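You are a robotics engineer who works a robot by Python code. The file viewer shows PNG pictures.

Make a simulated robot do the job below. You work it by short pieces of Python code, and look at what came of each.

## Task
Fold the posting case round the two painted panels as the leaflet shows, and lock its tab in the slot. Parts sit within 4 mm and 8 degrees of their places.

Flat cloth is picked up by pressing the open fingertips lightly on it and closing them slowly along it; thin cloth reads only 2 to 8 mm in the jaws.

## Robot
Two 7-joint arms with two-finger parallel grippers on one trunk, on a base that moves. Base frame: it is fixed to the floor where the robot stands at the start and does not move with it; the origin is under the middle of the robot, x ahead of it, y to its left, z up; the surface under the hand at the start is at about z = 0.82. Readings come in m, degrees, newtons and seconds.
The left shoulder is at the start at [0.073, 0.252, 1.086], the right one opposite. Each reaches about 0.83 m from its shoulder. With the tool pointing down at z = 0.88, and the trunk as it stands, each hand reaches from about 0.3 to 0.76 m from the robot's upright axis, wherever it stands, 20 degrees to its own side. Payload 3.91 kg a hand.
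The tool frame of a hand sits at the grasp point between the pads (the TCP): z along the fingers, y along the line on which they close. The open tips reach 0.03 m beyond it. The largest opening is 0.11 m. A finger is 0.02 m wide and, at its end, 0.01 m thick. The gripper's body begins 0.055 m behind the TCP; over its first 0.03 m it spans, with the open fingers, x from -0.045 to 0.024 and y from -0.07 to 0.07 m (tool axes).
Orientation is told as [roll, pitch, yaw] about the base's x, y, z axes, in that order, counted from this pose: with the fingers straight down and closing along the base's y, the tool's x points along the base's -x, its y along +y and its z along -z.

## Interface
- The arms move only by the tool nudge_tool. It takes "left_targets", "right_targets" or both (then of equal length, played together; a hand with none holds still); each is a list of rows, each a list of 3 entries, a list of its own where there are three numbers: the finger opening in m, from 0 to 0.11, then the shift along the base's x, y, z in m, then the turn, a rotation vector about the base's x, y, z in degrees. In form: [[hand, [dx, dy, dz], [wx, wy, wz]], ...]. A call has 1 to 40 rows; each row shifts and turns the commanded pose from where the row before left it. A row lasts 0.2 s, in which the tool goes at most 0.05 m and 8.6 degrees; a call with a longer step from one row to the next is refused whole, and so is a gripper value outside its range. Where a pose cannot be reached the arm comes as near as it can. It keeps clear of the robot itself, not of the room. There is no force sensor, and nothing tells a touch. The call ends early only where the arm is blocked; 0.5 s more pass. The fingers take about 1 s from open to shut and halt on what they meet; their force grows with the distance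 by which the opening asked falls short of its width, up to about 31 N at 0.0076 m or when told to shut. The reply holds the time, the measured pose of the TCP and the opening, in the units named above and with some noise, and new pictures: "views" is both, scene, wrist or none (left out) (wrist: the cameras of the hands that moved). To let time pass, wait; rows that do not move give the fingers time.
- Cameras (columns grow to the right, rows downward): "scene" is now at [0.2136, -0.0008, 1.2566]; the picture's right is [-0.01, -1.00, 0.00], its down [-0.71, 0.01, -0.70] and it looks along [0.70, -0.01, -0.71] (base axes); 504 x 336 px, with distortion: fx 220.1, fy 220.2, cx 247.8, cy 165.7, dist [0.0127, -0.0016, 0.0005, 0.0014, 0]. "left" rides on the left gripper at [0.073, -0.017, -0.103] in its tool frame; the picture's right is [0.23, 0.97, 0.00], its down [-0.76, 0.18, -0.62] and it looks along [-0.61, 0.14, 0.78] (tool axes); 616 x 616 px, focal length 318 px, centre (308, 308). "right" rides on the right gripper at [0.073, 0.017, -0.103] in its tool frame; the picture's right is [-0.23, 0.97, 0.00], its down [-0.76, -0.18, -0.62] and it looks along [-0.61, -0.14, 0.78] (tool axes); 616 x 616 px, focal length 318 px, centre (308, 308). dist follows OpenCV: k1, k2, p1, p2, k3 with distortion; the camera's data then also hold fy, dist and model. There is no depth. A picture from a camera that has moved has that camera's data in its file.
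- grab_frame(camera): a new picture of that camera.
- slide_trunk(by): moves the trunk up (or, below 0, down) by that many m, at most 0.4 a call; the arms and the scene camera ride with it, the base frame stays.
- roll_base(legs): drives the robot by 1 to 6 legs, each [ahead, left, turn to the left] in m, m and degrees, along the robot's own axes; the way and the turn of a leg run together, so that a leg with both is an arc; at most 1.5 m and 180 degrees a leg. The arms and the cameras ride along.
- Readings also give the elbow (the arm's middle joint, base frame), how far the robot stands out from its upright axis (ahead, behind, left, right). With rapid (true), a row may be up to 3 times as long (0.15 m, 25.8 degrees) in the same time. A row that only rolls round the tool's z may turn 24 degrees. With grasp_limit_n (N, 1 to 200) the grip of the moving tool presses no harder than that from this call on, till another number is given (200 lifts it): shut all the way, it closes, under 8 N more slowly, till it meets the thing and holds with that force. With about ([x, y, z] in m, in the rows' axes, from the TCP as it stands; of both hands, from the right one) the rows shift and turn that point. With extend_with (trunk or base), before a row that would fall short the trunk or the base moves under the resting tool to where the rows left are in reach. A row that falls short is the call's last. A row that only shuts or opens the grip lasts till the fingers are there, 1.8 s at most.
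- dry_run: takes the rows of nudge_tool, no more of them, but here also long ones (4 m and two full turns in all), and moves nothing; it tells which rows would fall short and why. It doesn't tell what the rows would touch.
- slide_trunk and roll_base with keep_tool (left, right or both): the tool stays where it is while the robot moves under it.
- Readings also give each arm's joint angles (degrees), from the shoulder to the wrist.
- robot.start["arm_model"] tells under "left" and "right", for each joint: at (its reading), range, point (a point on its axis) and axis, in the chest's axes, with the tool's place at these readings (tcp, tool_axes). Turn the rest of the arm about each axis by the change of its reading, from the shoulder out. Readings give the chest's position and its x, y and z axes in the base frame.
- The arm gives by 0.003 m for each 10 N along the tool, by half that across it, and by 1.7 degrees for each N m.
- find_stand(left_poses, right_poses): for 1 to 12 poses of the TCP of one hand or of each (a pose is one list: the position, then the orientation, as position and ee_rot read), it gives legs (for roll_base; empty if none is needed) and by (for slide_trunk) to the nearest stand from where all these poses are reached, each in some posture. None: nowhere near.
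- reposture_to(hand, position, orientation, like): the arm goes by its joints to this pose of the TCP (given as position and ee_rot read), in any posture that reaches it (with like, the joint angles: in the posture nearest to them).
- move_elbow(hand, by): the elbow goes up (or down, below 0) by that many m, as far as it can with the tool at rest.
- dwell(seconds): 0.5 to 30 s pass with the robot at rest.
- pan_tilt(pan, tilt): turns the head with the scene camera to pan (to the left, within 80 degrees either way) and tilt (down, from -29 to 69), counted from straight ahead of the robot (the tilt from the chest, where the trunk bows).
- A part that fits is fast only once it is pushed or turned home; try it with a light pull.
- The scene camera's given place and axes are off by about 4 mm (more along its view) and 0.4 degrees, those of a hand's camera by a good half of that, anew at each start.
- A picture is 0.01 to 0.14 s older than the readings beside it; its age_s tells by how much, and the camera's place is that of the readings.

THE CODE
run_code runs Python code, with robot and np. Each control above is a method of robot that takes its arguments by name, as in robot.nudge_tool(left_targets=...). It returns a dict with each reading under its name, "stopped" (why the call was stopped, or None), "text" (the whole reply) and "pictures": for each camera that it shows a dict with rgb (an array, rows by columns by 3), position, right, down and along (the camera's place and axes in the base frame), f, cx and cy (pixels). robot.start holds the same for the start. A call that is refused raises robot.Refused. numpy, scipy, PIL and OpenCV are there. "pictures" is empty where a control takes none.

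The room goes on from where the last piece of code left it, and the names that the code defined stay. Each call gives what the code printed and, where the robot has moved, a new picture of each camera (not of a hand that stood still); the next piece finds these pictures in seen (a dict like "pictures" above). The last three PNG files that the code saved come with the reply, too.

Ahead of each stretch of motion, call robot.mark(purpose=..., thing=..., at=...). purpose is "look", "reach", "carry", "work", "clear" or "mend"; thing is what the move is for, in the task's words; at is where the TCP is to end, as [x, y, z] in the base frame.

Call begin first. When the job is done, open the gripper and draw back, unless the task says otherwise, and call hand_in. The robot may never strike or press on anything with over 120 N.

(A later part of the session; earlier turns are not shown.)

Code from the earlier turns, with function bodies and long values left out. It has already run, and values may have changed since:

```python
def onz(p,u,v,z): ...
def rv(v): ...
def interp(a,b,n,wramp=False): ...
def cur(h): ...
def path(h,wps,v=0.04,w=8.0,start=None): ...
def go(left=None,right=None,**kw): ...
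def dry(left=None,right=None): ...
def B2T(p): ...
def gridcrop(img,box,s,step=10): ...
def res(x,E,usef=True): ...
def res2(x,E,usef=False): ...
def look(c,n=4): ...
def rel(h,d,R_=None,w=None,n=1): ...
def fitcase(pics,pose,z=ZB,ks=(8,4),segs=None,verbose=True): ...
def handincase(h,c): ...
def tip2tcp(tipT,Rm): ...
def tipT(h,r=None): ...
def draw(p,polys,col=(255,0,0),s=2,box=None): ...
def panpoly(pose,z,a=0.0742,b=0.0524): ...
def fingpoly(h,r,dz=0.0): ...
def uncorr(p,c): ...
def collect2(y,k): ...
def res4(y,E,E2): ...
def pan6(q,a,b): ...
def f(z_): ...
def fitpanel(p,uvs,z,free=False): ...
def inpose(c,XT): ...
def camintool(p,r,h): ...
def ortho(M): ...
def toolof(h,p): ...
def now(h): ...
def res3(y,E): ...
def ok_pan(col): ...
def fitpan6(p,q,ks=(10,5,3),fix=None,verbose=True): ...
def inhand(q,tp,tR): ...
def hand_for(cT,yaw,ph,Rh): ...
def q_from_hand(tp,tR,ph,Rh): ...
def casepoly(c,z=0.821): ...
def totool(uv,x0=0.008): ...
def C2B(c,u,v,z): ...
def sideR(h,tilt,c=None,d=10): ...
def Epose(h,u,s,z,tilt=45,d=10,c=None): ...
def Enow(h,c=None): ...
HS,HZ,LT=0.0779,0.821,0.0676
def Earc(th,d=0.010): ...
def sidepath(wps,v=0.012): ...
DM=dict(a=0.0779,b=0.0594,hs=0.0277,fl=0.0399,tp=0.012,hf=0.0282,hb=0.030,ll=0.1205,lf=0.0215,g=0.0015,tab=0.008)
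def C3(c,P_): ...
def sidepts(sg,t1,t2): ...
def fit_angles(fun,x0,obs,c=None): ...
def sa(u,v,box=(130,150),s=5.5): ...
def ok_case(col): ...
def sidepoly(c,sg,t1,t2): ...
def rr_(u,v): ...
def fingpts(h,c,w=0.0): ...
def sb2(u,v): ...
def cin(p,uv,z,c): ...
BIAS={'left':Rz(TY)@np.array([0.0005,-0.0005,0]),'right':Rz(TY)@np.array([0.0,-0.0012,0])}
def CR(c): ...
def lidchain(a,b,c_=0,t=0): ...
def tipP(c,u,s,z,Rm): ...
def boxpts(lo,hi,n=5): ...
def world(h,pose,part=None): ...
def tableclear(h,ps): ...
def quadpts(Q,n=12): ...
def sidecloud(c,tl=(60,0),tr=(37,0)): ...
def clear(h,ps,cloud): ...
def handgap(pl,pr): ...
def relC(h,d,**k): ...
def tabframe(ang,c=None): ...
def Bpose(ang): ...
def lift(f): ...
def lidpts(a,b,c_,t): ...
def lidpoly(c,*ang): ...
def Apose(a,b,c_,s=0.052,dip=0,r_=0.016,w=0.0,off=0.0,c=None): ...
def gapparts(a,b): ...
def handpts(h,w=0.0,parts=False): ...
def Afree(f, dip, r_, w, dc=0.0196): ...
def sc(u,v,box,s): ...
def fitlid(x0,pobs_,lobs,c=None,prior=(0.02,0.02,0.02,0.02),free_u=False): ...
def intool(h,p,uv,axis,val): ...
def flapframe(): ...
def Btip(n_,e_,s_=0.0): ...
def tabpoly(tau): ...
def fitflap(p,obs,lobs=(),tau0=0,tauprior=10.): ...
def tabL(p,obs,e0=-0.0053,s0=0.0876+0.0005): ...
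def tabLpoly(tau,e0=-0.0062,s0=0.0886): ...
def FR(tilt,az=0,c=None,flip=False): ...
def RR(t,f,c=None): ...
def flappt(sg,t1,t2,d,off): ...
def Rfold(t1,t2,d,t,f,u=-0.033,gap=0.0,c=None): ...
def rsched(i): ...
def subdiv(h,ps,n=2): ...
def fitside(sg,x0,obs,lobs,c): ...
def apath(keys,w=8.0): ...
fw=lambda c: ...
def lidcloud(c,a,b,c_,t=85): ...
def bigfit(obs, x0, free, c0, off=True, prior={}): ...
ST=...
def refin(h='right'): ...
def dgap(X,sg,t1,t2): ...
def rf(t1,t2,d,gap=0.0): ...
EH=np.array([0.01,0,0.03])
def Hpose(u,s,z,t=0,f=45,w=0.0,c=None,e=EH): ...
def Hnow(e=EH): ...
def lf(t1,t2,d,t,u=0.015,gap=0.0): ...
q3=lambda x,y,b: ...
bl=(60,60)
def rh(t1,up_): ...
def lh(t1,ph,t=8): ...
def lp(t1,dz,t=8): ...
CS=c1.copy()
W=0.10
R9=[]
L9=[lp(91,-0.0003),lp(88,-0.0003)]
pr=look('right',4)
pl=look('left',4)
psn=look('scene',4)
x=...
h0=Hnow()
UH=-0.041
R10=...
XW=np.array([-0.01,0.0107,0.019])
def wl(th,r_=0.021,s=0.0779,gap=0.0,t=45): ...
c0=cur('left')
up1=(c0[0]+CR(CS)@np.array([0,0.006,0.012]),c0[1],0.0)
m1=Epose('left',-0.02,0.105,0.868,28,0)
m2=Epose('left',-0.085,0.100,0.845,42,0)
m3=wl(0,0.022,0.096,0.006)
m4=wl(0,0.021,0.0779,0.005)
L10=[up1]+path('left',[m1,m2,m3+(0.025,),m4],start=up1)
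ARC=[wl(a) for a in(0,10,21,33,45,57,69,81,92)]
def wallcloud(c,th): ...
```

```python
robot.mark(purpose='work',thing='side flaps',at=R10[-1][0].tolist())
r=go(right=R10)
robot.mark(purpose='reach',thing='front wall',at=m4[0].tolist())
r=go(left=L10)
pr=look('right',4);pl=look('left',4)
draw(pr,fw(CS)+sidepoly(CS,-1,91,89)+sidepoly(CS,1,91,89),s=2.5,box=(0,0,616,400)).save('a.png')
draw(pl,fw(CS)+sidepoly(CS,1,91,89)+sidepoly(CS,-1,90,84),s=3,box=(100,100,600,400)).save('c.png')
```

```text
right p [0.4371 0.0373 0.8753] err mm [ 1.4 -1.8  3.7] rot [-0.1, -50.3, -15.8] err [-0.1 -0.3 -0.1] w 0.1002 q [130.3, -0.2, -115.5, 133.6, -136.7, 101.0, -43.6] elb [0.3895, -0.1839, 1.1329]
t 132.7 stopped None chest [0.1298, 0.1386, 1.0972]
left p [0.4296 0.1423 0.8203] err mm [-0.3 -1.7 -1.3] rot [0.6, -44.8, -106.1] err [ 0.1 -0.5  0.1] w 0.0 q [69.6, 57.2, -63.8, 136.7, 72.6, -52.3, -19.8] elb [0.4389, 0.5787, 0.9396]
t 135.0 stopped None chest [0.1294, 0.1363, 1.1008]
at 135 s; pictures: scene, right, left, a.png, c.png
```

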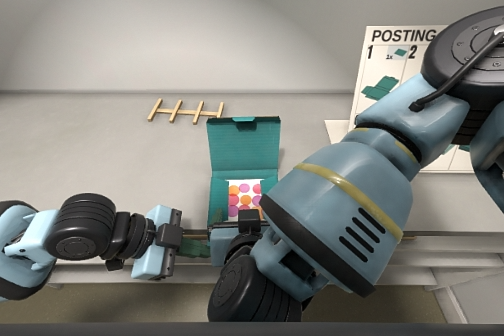

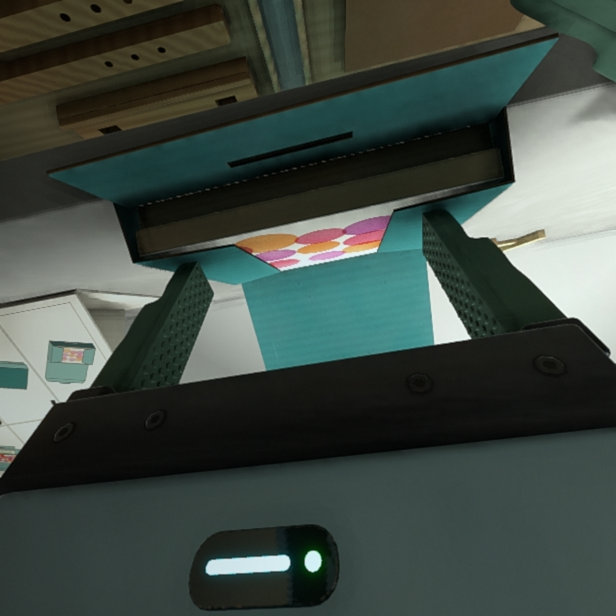

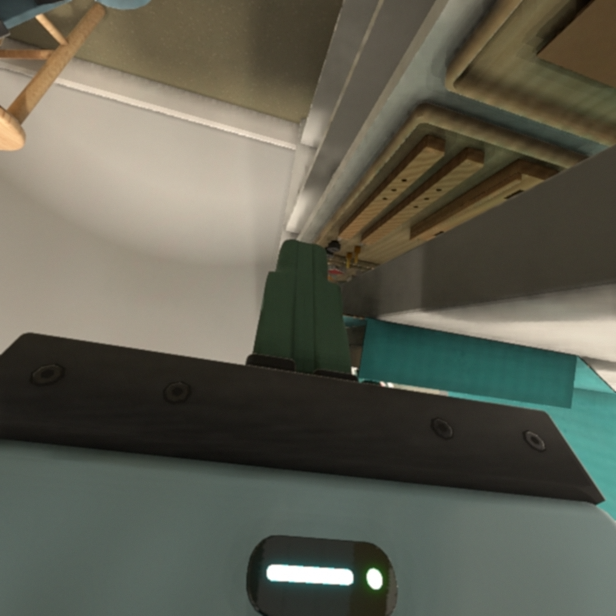

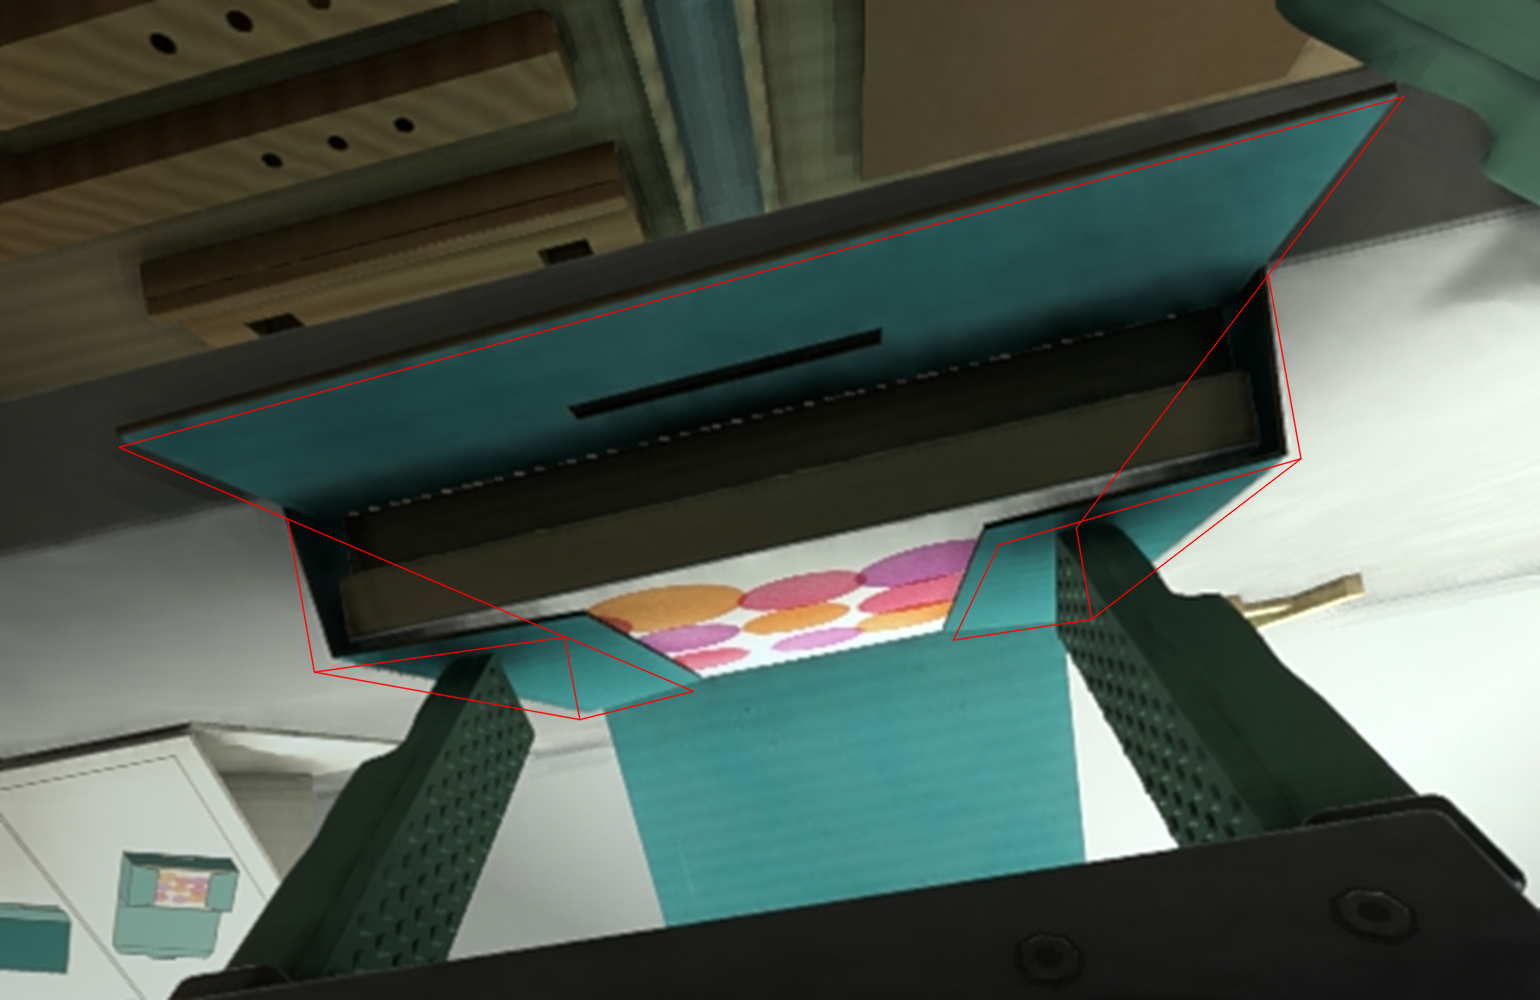

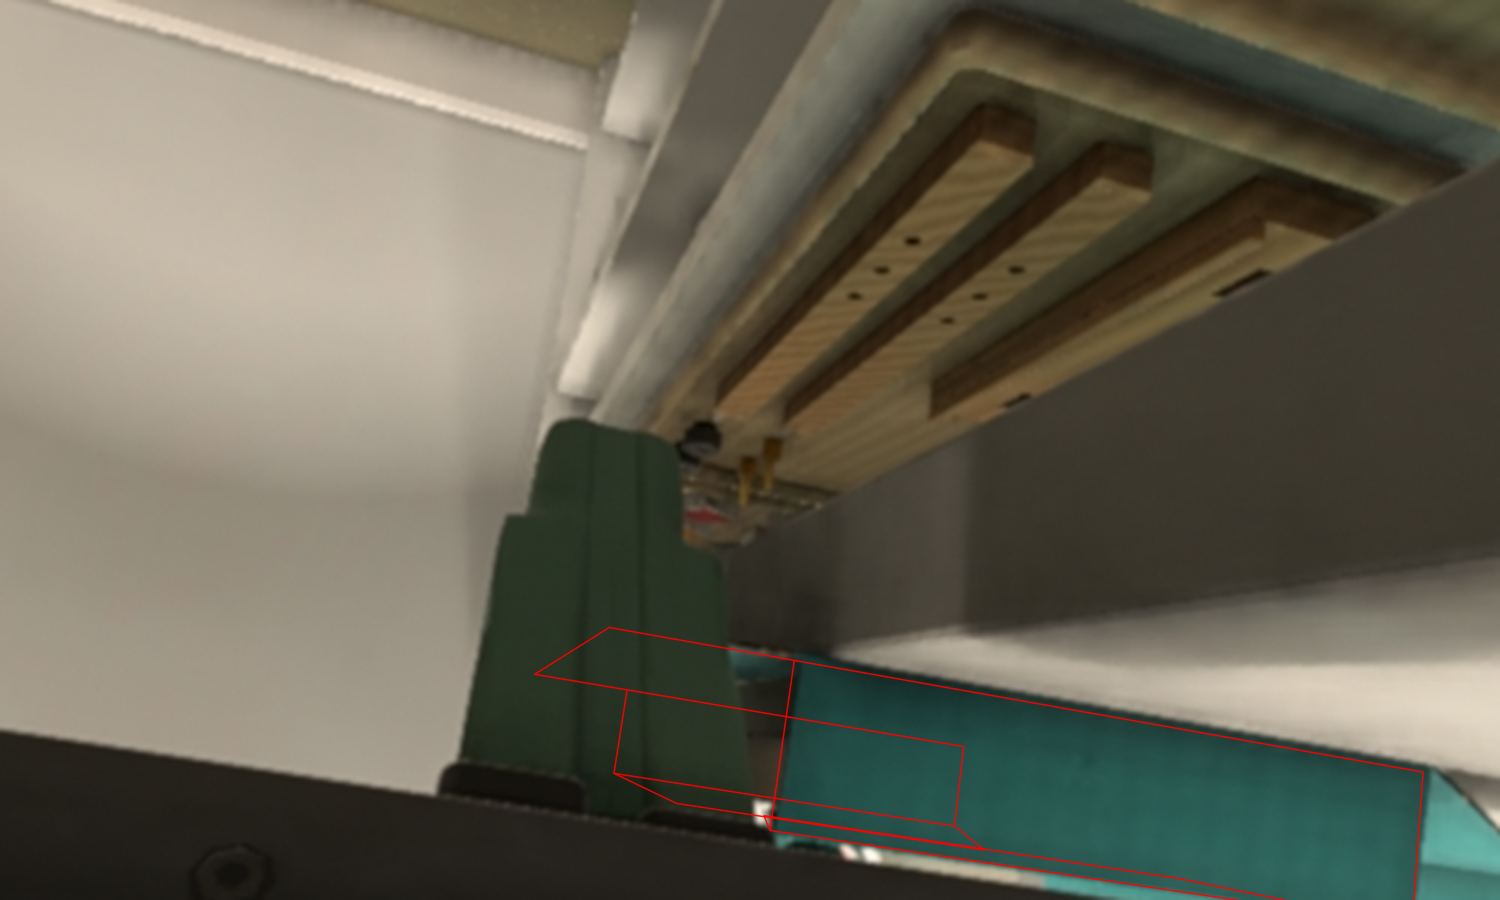

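```python
robot.mark(purpose='work',thing='front wall',at=ARC[-1][0].tolist())
r=go(left=ARC)
pr=look('right',4);pl=look('left',4)
def wallpoly(c,th):
    a=np.radians(th);b,hf,A=DM['b'],DM['hf'],DM['a'];F=lambda r_,s_:(-b-r_*np.cos(a),s_,HZ+r_*np.sin(a))
    return [C3(c,[F(0,A),F(0,-A),F(hf,-A),F(hf,A),F(0,A)]),C3(c,[F(.0032,.0233),F(.0032,-.0233),F(.0075,-.0233),F(.0075,.0233),F(.0032,.0233)])]
draw(pr,wallpoly(CS,90)+sidepoly(CS,-1,95,88)+sidepoly(CS,1,95,88),s=2.5,box=(0,0,616,400)).save('a.png')
draw(pl,wallpoly(CS,90)+sidepoly(CS,1,95,88),s=3,box=(100,100,600,400)).save('c.png')
```

```text
left p [0.4507 0.1373 0.8482] err mm [ 0.6 -1.  -0.2] rot [0.5, -44.8, -106.1] err [ 0.1 -0.4  0. ] w 0.0 q [74.0, 56.1, -61.1, 135.1, 78.7, -55.7, -20.3] elb [0.4542, 0.5717, 0.9503]
t 137.2 stopped None chest [0.1294, 0.1364, 1.1008]
at 137 s; pictures: scene, left, a.png, c.png
```

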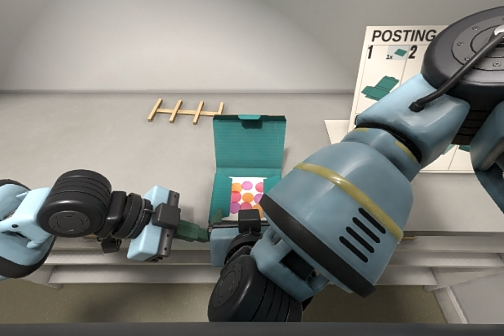

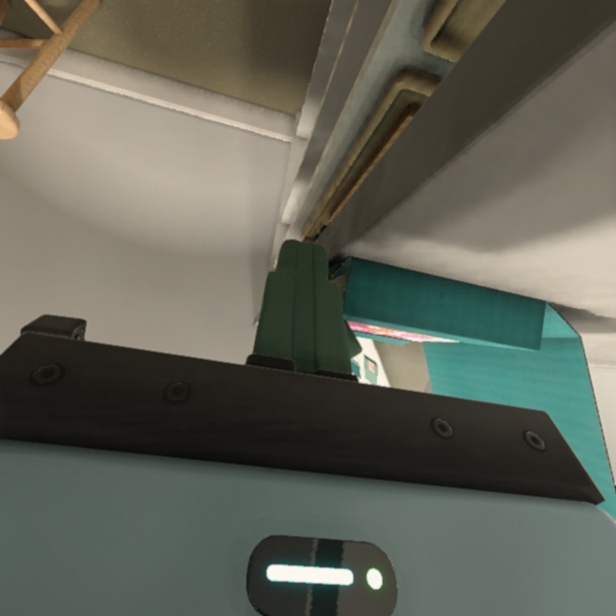

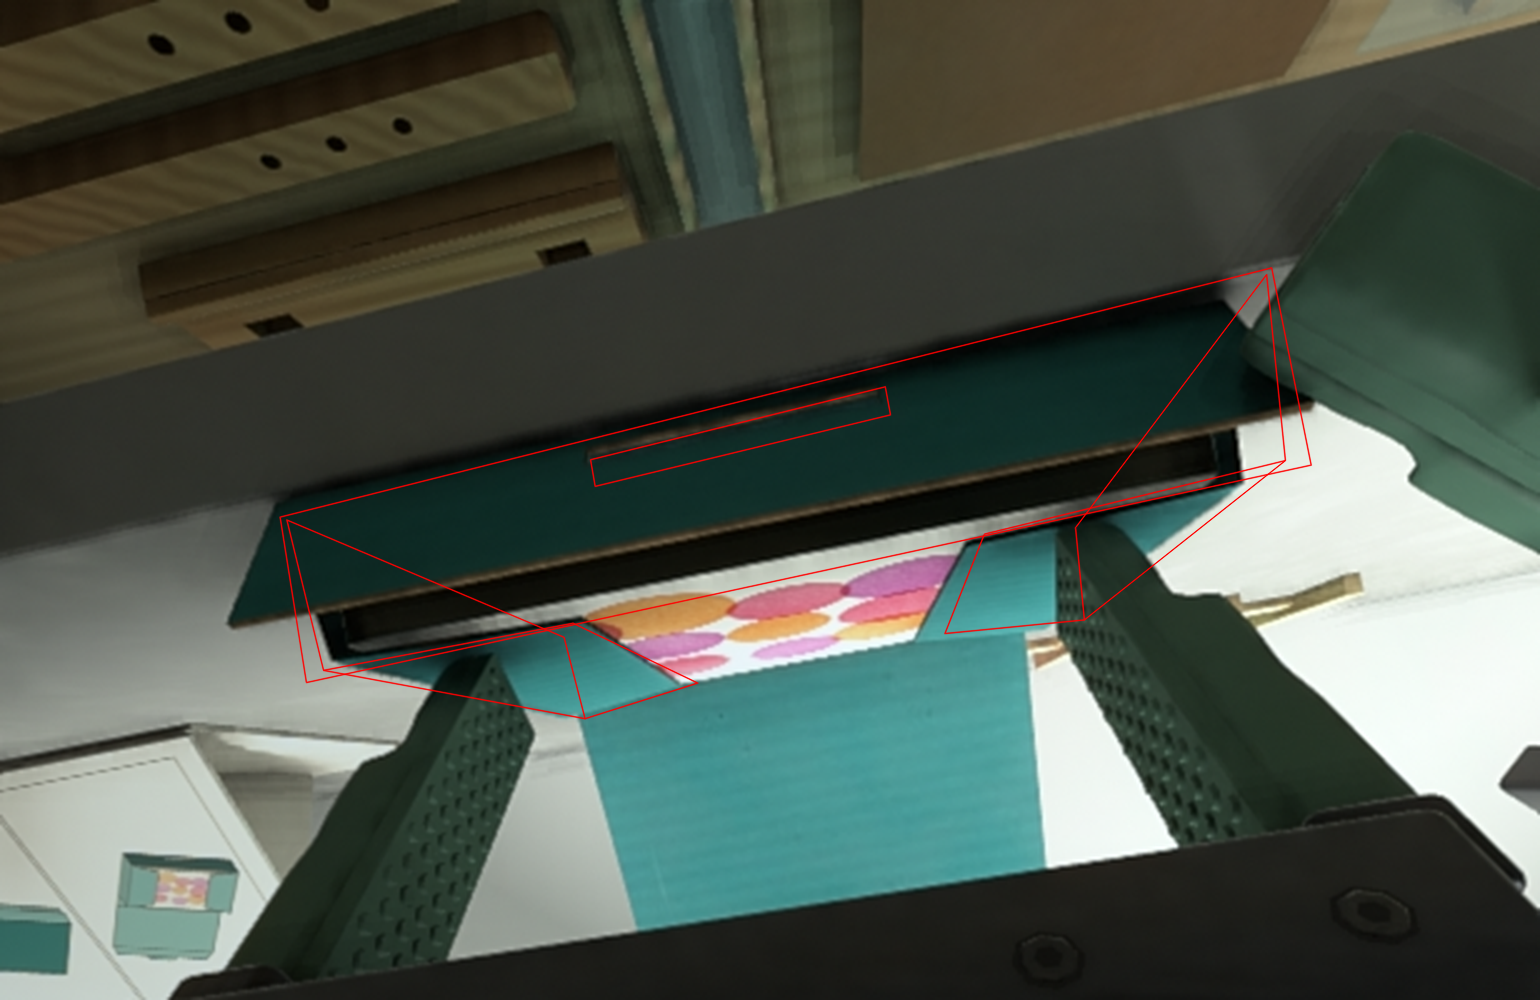

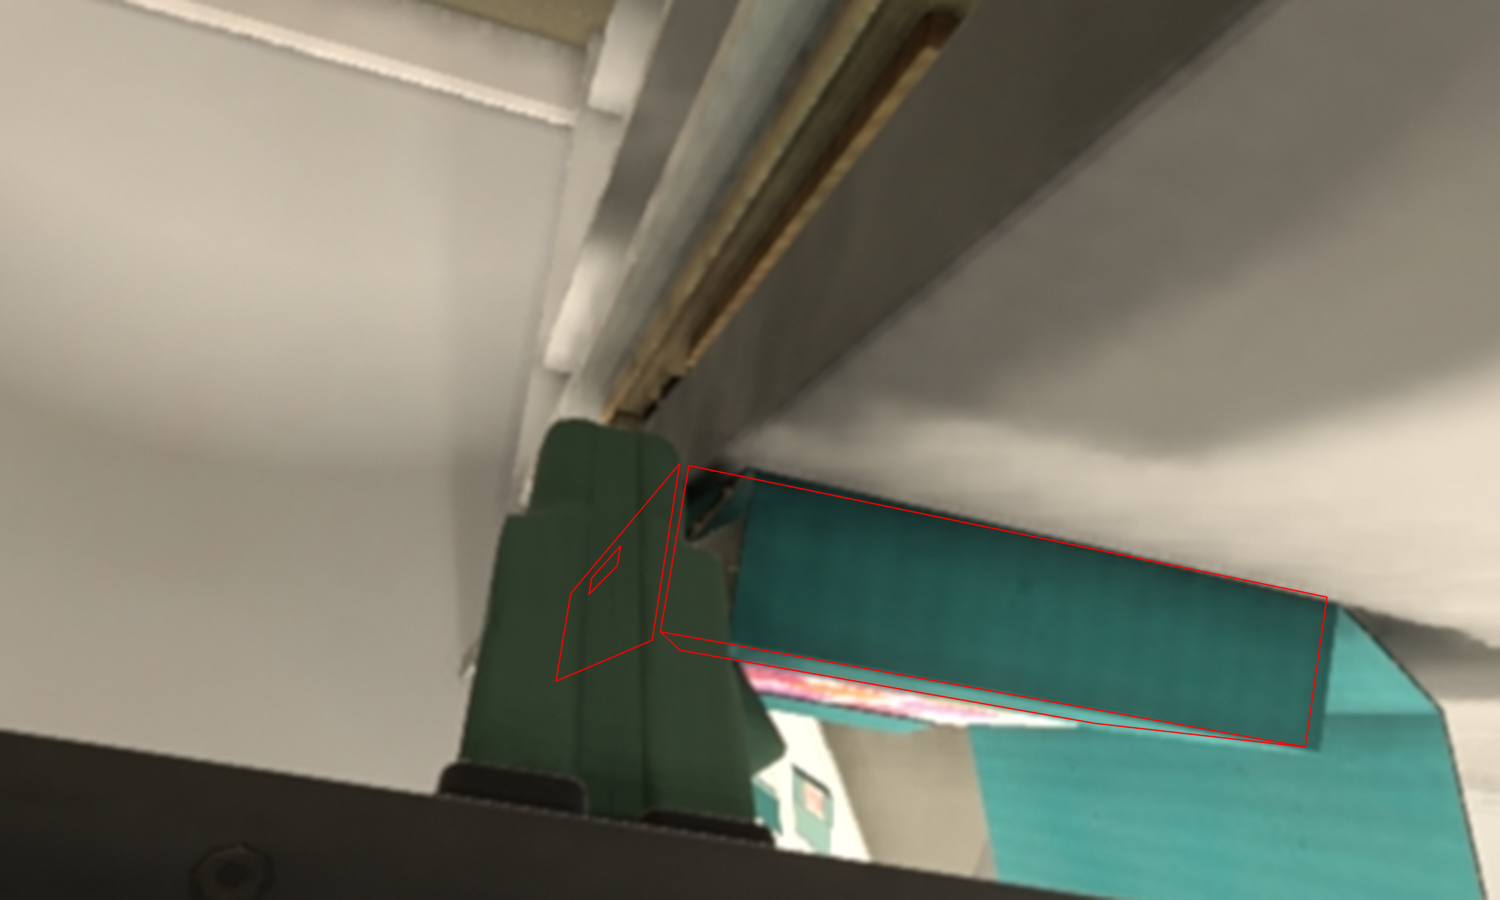

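```python
gridcrop(pr['rgb'],(330,90,560,280),6,10).save('a.png')
gridcrop(pr['rgb'],(70,160,320,310),6,10).save('b.png')
q25=lambda x,y:((x+.5)/2.5-.5,(y+.5)/2.5-.5);b1=(100,100)
ST.update(l1=95,l2=88,r1=97,r2=86,f=57,d1=33,d2=38,pu=-1.6,ps=0,hs=26.7,hf=28.2,pz=845)
obs=[(pl,k,i,q3(*uv,b1)) for k,i,uv in[('L',0,(752,470)),('L',1,(731,644)),('L',4,(1320,748)),('L',5,(1337,604)),('D',1,(1443,712))]]
obs+=[(pr,k,i,q25(*uv)) for k,i,uv in[('F',1,(229,626)),('F',0,(1313,404)),('F',3,(279,500)),('F',2,(1220,304)),('R',1,(333,658)),('R',2,(583,620)),('R',3,(683,683)),('L',1,(1241,481)),('L',2,(965,543)),('L',3,(915,640))]]
c1,v=bigfit(obs,ST,['l1','l2','r1','r2','d1','hs','hf','f'],CS,prior=dict(hs=1,hf=0.3))
tp,tR=now('right')
for y_ in(0.05,0.0605,-0.05,-0.0605): print((inpose(c1,B2T(tp+tR@np.array([0.01,y_,0.03])))*1000).round(1))
tp,tR=now('left');print((inpose(c1,B2T(tp+tR@XW))*1000).round(1))
```

```text
case [0.4644 0.1742] -1.16 {'l1': np.float64(93.3), 'l2': np.float64(89.2), 'r1': np.float64(99.8), 'r2': np.float64(82.1), 'd1': np.float64(32.8), 'hs': np.float64(27.4), 'hf': np.float64(28.8), 'f': np.float64(56.7)}
off [-0.3  0.7 -1.4  0.3 -0.7 -2.8]
res [ 1.3  0.2 -1.  -1.2 -0.   1.4  0.3  0.4 -0.5 -0.3 -0.1 -0.2 -0.   0.1 -0.4  1.9  0.4 -0.9  0.7 -0.2 -0.1 -0.  -0.9  0.3 -0.6 -0.3  0.9  0.1 -0.2 -0.4]
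[-47.1  48.5 845.2]
[-47.7  59.  845.2]
[-40.7 -51.3 845.3]
[-40.  -61.7 845.3]
[-71.7  77.4 840.8]
at 137 s; pictures: a.png, b.png
```

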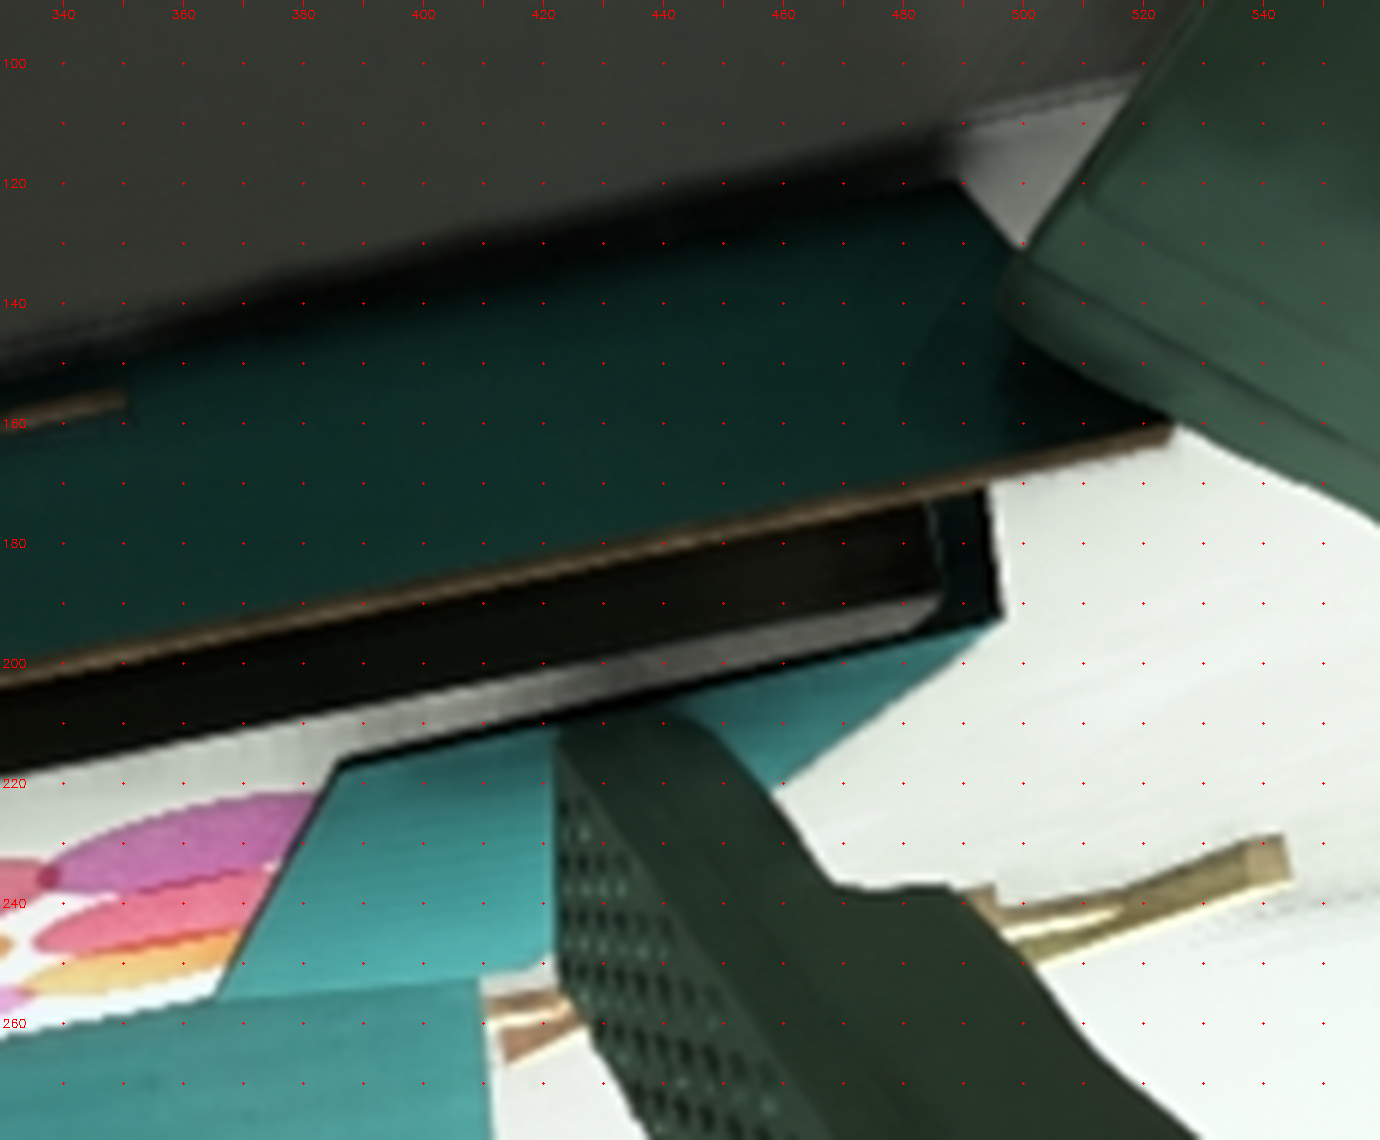

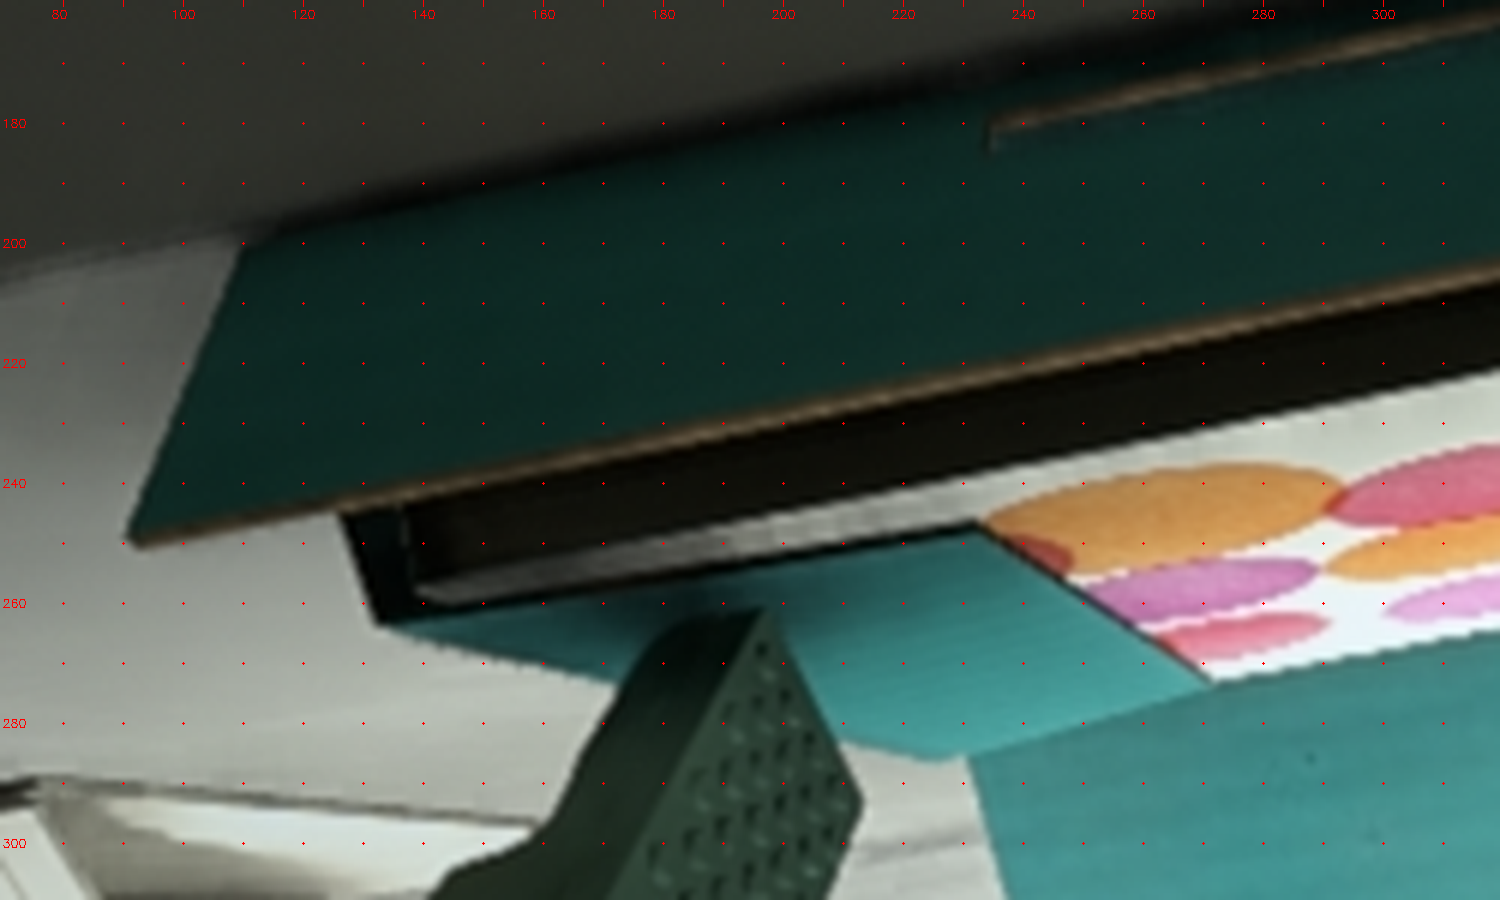

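```python
CSold=CS.copy()
pR,RRr,_=cur('right');Epos=pR+RRr@EH
Rn=rv(CR(CSold)@np.array([-0.7,0,0]))@RRr
pn=Epos+np.array([0,0,-0.0025])+CR(CSold)@np.array([0.0008,0,0])-Rn@EH
print('left finger dz, right finger dz',(pn+Rn@np.array([0.01,0.055,0.03])-pR-RRr@np.array([0.01,0.055,0.03]))[2],(pn+Rn@np.array([0.01,-0.055,0.03])-pR-RRr@np.array([0.01,-0.055,0.03]))[2])
R11=interp(cur('right'),(pn,Rn,W),2)
CS=c1.copy();yc=np.degrees(CS[2])
L11=[cur('left')]*3+[wl(a,0.023,0.0772) for a in(66,75,84,92)]
print((L11[3][0]-cur('left')[0])*1000)
robot.mark(purpose='work',thing='front wall',at=L11[-1][0].tolist())
r=go(left=L11,right=R11)
pr=look('right',4);pl=look('left',4)
draw(pr,wallpoly(CS,90)+sidepoly(CS,-1,99,83)+sidepoly(CS,1,93,89),s=2.5,box=(0,0,616,400)).save('a.png')
draw(pl,wallpoly(CS,90)+sidepoly(CS,1,93,89),s=3,box=(100,100,600,400)).save('c.png')
```

```text
left finger dz, right finger dz -0.0031719350459385384 -0.0018280649540613411
[ 2.74   -0.9099 -0.3069]
left p [0.4619 0.1341 0.8506] err mm [-0.4  0.1  0.2] rot [0.4, -45.0, -110.1] err [-0.1 -0.3 -0.2] w 0.0 q [77.3, 54.8, -61.9, 131.2, 85.2, -57.2, -27.3] elb [0.4639, 0.566, 0.9517]
right p [0.4368 0.036  0.8732] err mm [ 0.3 -3.2  4.1] rot [-0.2, -50.9, -15.7] err [ 0.3 -1.  -0.1] w 0.1002 q [133.8, -2.1, -117.9, 133.4, -135.3, 98.2, -40.5] elb [0.3882, -0.1709, 1.1509]
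t 138.9 stopped None chest [0.1304, 0.1378, 1.0976]
at 139 s; pictures: scene, left, a.png, c.png
```

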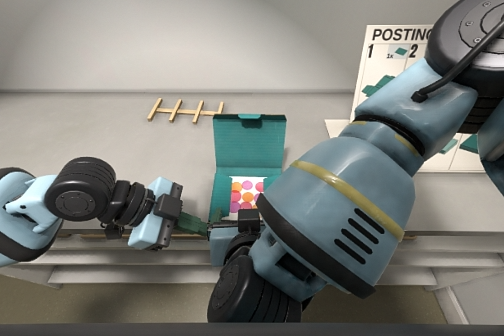

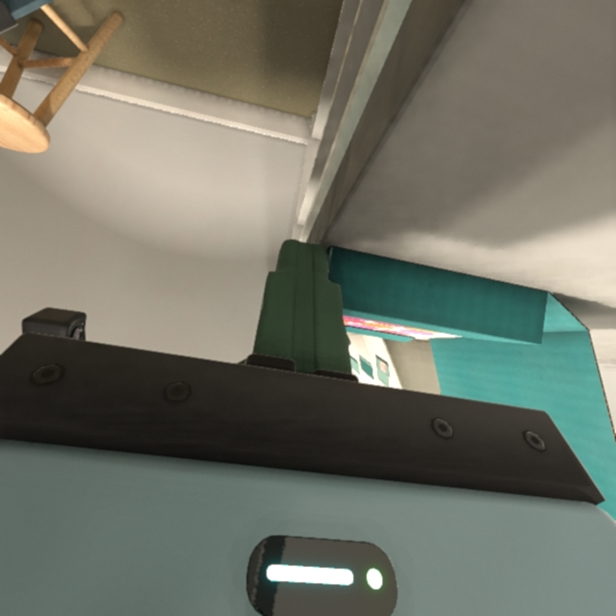

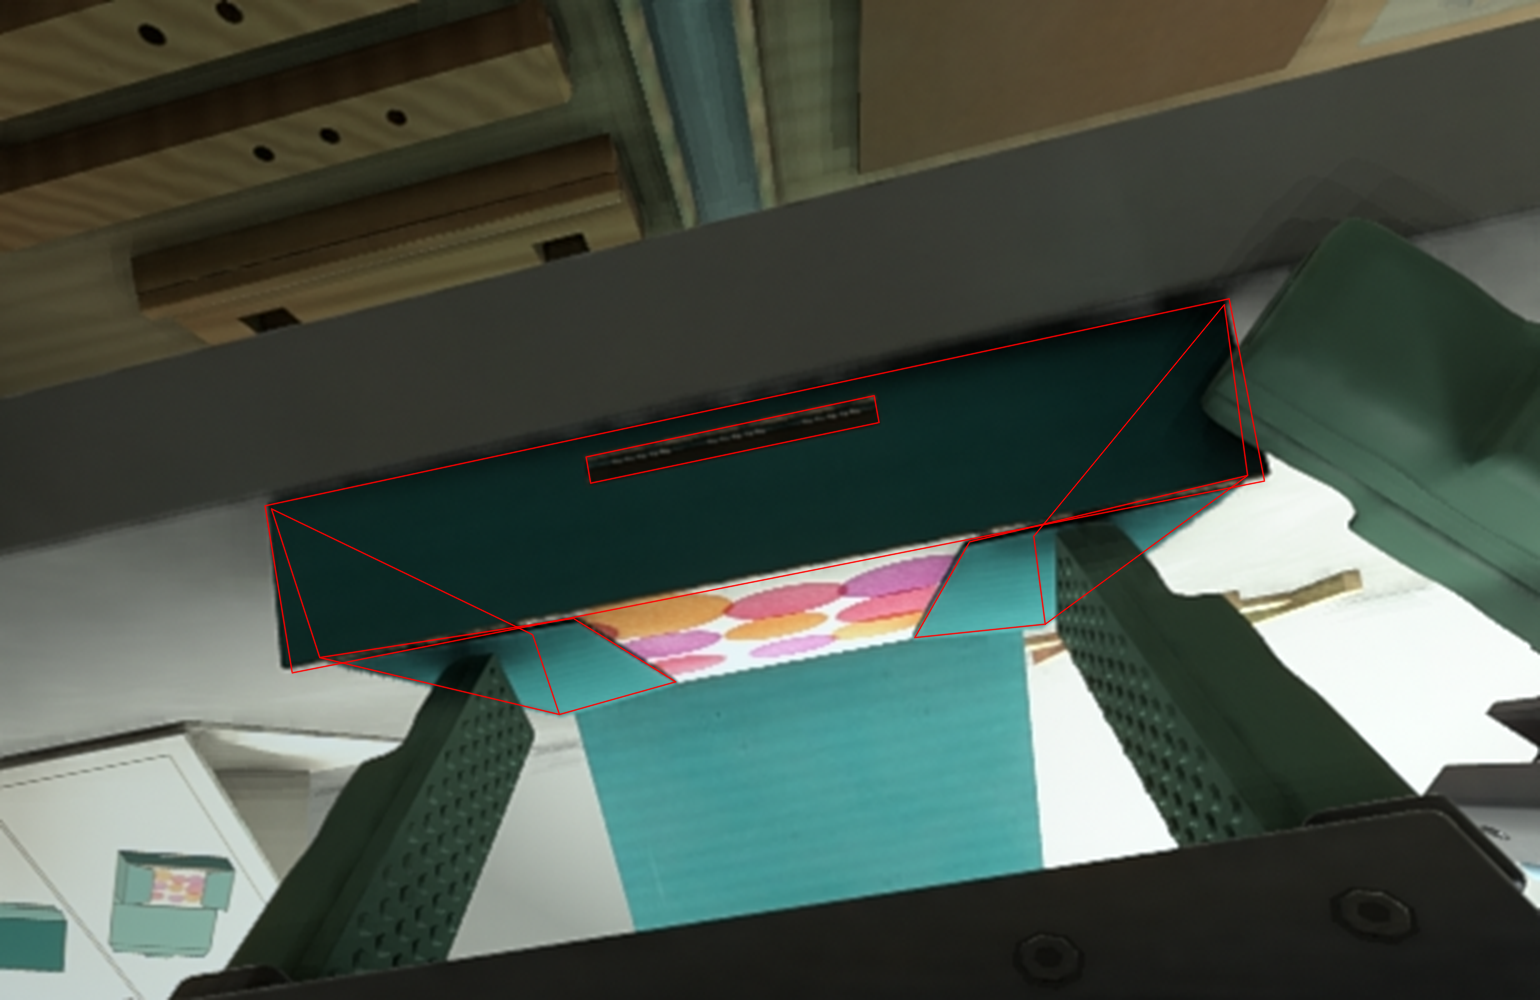

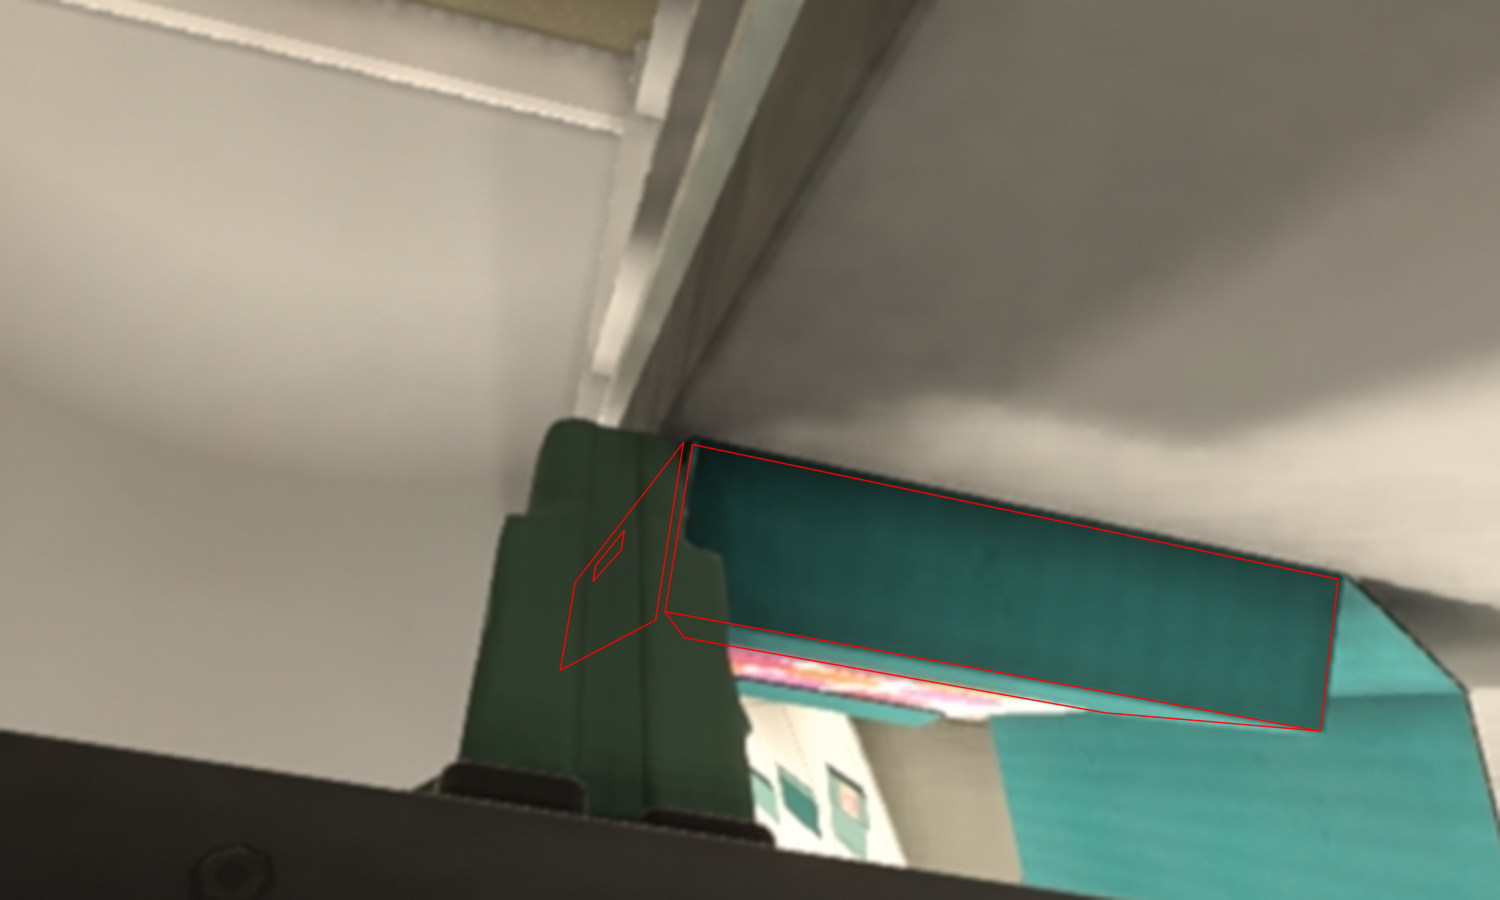

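```python
def HK(psi,t,c=None):
    c=CS if c is None else c
    return CR(c)@rv(np.array([0,1.,0])*psi)@CR(c).T@sideR('left',t,c,0)
def ffpts(w):
    o=[]
    for x_ in(-0.01,0.01):
        o.append((x_,-w/2,0.03))
        for a in np.radians([0,22,45,67,90]): o.append((x_,-(w/2+0.007+0.0037*np.sin(a)),0.0263+0.0037*np.cos(a)))
    return np.array(o)
def lidpush(a,b,r_,psi,t,w,s=0.0,gap=0.0,c=None):
    c=CS if c is None else c
    Rm=HK(psi,t,c);Rc=CR(c).T@Rm;g=np.radians(a+b);e=np.array([np.cos(g),0,np.sin(g)]);n_=np.array([np.sin(g),0,-np.cos(g)])
    H=lidchain(a,b)[1];ref=np.array([0.01,-w/2-0.004,0.03]);sup=((ffpts(w)-ref)@Rc.T@n_).min()
    X=np.array([H[0],s,H[1]])+r_*e+(0.00075+gap-sup)*n_
    return (C3(c,X)[0]-Rm@ref-BIAS['left'],Rm,w)
def hook(beta,t,w=0.098,ub=0.0597,zb=0.013,s=0.0,a=92.0,c=None):
    c=CS if c is None else c
    H=lidchain(a,0)[1];g=np.radians(180-beta);n_=np.array([np.sin(g),0,-np.cos(g)]);rp=np.array([0.01,w/2,0.03]);B=np.array([ub,s,HZ+zb])
    f=lambda psi:((B+(ffpts(w)-rp)@(CR(c).T@HK(psi,t,c)).T-np.array([H[0],0,H[1]]))@n_).min()-0.00075
    from scipy.optimize import brentq
    psi=brentq(f,-5,70);Rm=HK(psi,t,c);hook.psi=psi
    return (C3(c,B)[0]-Rm@rp-BIAS['left'],Rm,w)
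def rear(q,c=None):
    c=CS if c is None else c
    return (inpose(c,B2T(q[0]+BIAS['left']+q[1]@np.array([0.01,q[2]/2,0.03])))*1000).round(1)
def front(q,c=None):
    c=CS if c is None else c
    return (inpose(c,B2T(q[0]+BIAS['left']+q[1]@np.array([0.01,-q[2]/2,0.03])))*1000).round(1)
for b_ in(40,35,15,1,0): q=hook(b_,40);print(b_,round(hook.psi,1),rear(q),front(q))
WL=0.098
c0=cur('left');sh=lambda q,d,w=None:(q[0]+CR(CS)@np.array(d),q[1],q[2] if w is None else w)
La=[sh(c0,(-0.007,0.001,-0.001)),sh(c0,(-0.014,0.005,0.0)),sh(c0,(-0.017,0.018,0.012))]
m1=(tipP(CS,-0.03,0.125,0.885,HK(5,45)),HK(5,45),0.0)
m2=(tipP(CS,0.085,0.125,0.905,HK(25,45)),HK(25,45),0.06)
m3=lidpush(33,38,0.088,38,45,WL,s=0.085,gap=0.016)
m4=lidpush(33,38,0.088,38,45,WL,s=0.0,gap=0.009)
Lb=path('left',[m1,m2,m3,m4],start=La[-1])
print(len(Lb),tableclear('left',La+Lb),clear('left',La+Lb,lidcloud(CS,33,38,44)),handgap(La+Lb,[cur('right')]))
KEY=[(33,38),(38,43),(44,48),(50,53),(56,58),(63,61),(71,62),(79,60)]
Lc=[lidpush(a,b,0.088+0.002*i/7,38+2*i/7,45-5*i/7,WL) for i,(a,b) in enumerate(KEY)]+[hook(37,40,ub=0.064,a=86),hook(35,40)]
for q in Lc: print(rear(q),front(q))
print(tableclear('left',Lc),handgap(Lc,[cur('right')]))
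for (a,b) in KEY[4:]+[(86,57),(92,53),(92,56)]: print(a,b,clear('right',[cur('right')],lidcloud(CS,a,b,44)))
_=dry(left=La+Lb+Lc)
```

```text
40 47.0 [ 59.7  -0.  834. ] [ -7.1  -0.  905.7]
35 42.6 [ 59.7  -0.  834. ] [-12.5  -0.  900.3]
15 24.2 [ 59.7  -0.  834. ] [-29.7  -0.  874.2]
1 10.7 [ 59.7  -0.  834. ] [-36.6  -0.  852.2]
0 9.7 [ 59.7  -0.  834. ] [-36.9  -0.  850.5]
12 [ 1. 19. 64. 36. 57. 56. 57. 59. 61. 43. 33. 23. 24. 24. 25.] [120. 127. 138. 119. 111.  70.  51.  40.  41.  44.  10.  17.  13.  10.   8.] [ 18.  22.  25.  37.  58.  62.  79. 100. 123. 129. 150. 177. 173. 173. 170.]
[198.5   0.  855. ] [121.3  -0.  915.4]
[181.4   0.  861.9] [104.5  -0.  922.6]
[161.3   0.  866.1] [ 84.7  -0.  927.2]
[140.9   0.  866.5] [ 64.5  -0.  927.9]
[120.7   0.  863. ] [ 44.7   0.  924.8]
[102.8   0.  857. ] [ 27.1   0.  919.3]
[ 86.9   0.  849.4] [ 11.5   0.  912.1]
[ 75.6   0.  843.4] [  0.6   0.  906.4]
[ 64.  -0. 834.] [ -6.6  -0.  901.9]
[ 59.7  -0.  834. ] [-12.5  -0.  900.3]
[28. 35. 39. 39. 36. 30. 22. 16.  6.  6.] [163. 152. 139. 125. 110.  95.  81.  72.  68.  63.]
56 58 [78.]
63 61 [56.]
71 62 [37.]
79 60 [28.]
86 57 [26.]
92 53 [21.]
92 56 [14.]
left hand would fall short: row 12 (row 12: the arm is stretched; short by 0.009 m and 1.0 degrees; another posture of the arm reaches the last pose; with extend_with the robot looks for a place from which the rows are in reach)
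at 139 s; pictures: scene
```

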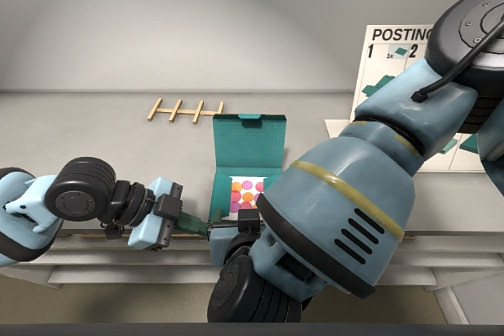

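```python
m1=(tipP(CS,-0.02,0.122,0.885,HK(8,47)),HK(8,47),0.0)
m2=(tipP(CS,0.115,0.118,0.915,HK(28,52)),HK(28,52),0.0)
m3=lidpush(33,38,0.086,36,54,0.0,s=0.075,gap=0.018)
m4=lidpush(33,38,0.086,36,54,0.0,s=0.004,gap=0.009)
Lb=path('left',[m1,m2,m3,m4],start=La[-1],v=0.045)
print(len(Lb),tableclear('left',La+Lb),clear('left',La+Lb,lidcloud(CS,33,38,44)))
KEY=[(33,38),(37,42),(41,46),(46,49),(51,53),(56,57),(61,60),(66,61),(72,61),(79,60)]
WS=[0.0,0.012,0.028,0.044,0.06,0.076,0.09,WL,WL,WL]
Lc=[lidpush(a,b,0.086+0.004*i/9,36+3*i/9,54-14*i/9,WS[i]) for i,(a,b) in enumerate(KEY)]+[hook(37,40,ub=0.065,zb=0.018,a=85),hook(35,40,ub=0.0605,zb=0.017)]
for q in Lc: print(rear(q),front(q))
print(tableclear('left',Lc))
_=dry(left=La+Lb+Lc)
```

```text
10 [ 1. 19. 64. 35. 56. 63. 69. 76. 83. 82. 81. 83. 84.] [120. 127. 138. 114. 102.  82.  56.  37.  34.  13.  17.  13.   8.]
[121.    0.  913.5] [121.    0.  913.5]
[117.6   0.  912.6] [108.   -0.  919.7]
[116.6   0.  907.3] [ 94.2   0.  924. ]
[114.6   0.  900.2] [ 79.5   0.  926.7]
[110.8   0.  890.6] [ 63.1   0.  927. ]
[107.    0.  878.3] [ 46.8   0.  924.8]
[103.6   0.  865.4] [ 32.7   0.  920.8]
[ 98.8   0.  856.2] [ 22.  -0. 917.]
[ 87.7   0.  851. ] [ 11.2  -0.  912.2]
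[ 76.8   0.  844.8] [  0.6  -0.  906.4]
[ 65.   0. 839.] [ -8.6  -0.  903.7]
[ 60.5   0.  838. ] [-14.1  -0.  901.5]
[87. 86. 81. 73. 64. 51. 39. 29. 24. 18. 12. 11.]
every row is in reach
at 139 s; pictures: scene
```

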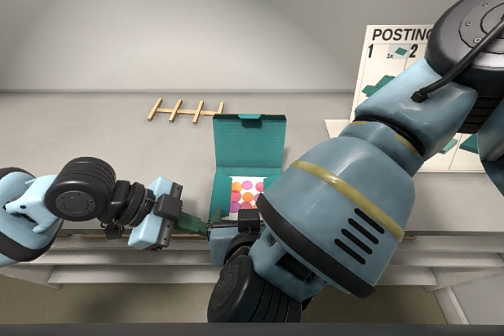

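```python
cR_=cur('right');ease=Hpose(UH+0.0005,-0.002,0.8456,0,50,W,c=CSold)
robot.mark(purpose='reach',thing='lid',at=m4[0].tolist())
r=go(left=La+Lb,right=[cR_]*3+interp(cR_,ease,2))
pr=look('right',4);pl=look('left',4);psn=look('scene',4)
draw(pr,wallpoly(CS,44)+sidepoly(CS,-1,99,83)+sidepoly(CS,1,93,89),s=2.5,box=(0,0,616,400)).save('a.png')
draw(pl,lidpoly(CS,33,38,44,85)+sidepoly(CS,1,93,89),s=2.5,box=(0,0,616,400)).save('c.png')
```

```text
left p [ 0.6389 -0.0091  0.9312] err mm [-0.2  0.  -0.2] rot [-50.8, -40.9, -70.8] err [ 0.  -0.2  0. ] w 0.0 q [100.3, 16.1, -59.6, 57.0, 120.6, -86.1, -36.3] elb [0.5422, 0.3384, 0.9885]
right p [0.4363 0.0355 0.8736] err mm [ 0.1 -3.5  1.6] rot [-0.1, -50.2, -15.8] err [-0.1 -0.2 -0.1] w 0.1004 q [133.6, -1.9, -117.8, 133.4, -135.0, 97.8, -40.6] elb [0.3863, -0.1757, 1.1514]
t 142.0 stopped None chest [0.1301, 0.138, 1.0999]
at 142 s; pictures: scene, left, a.png, c.png
```

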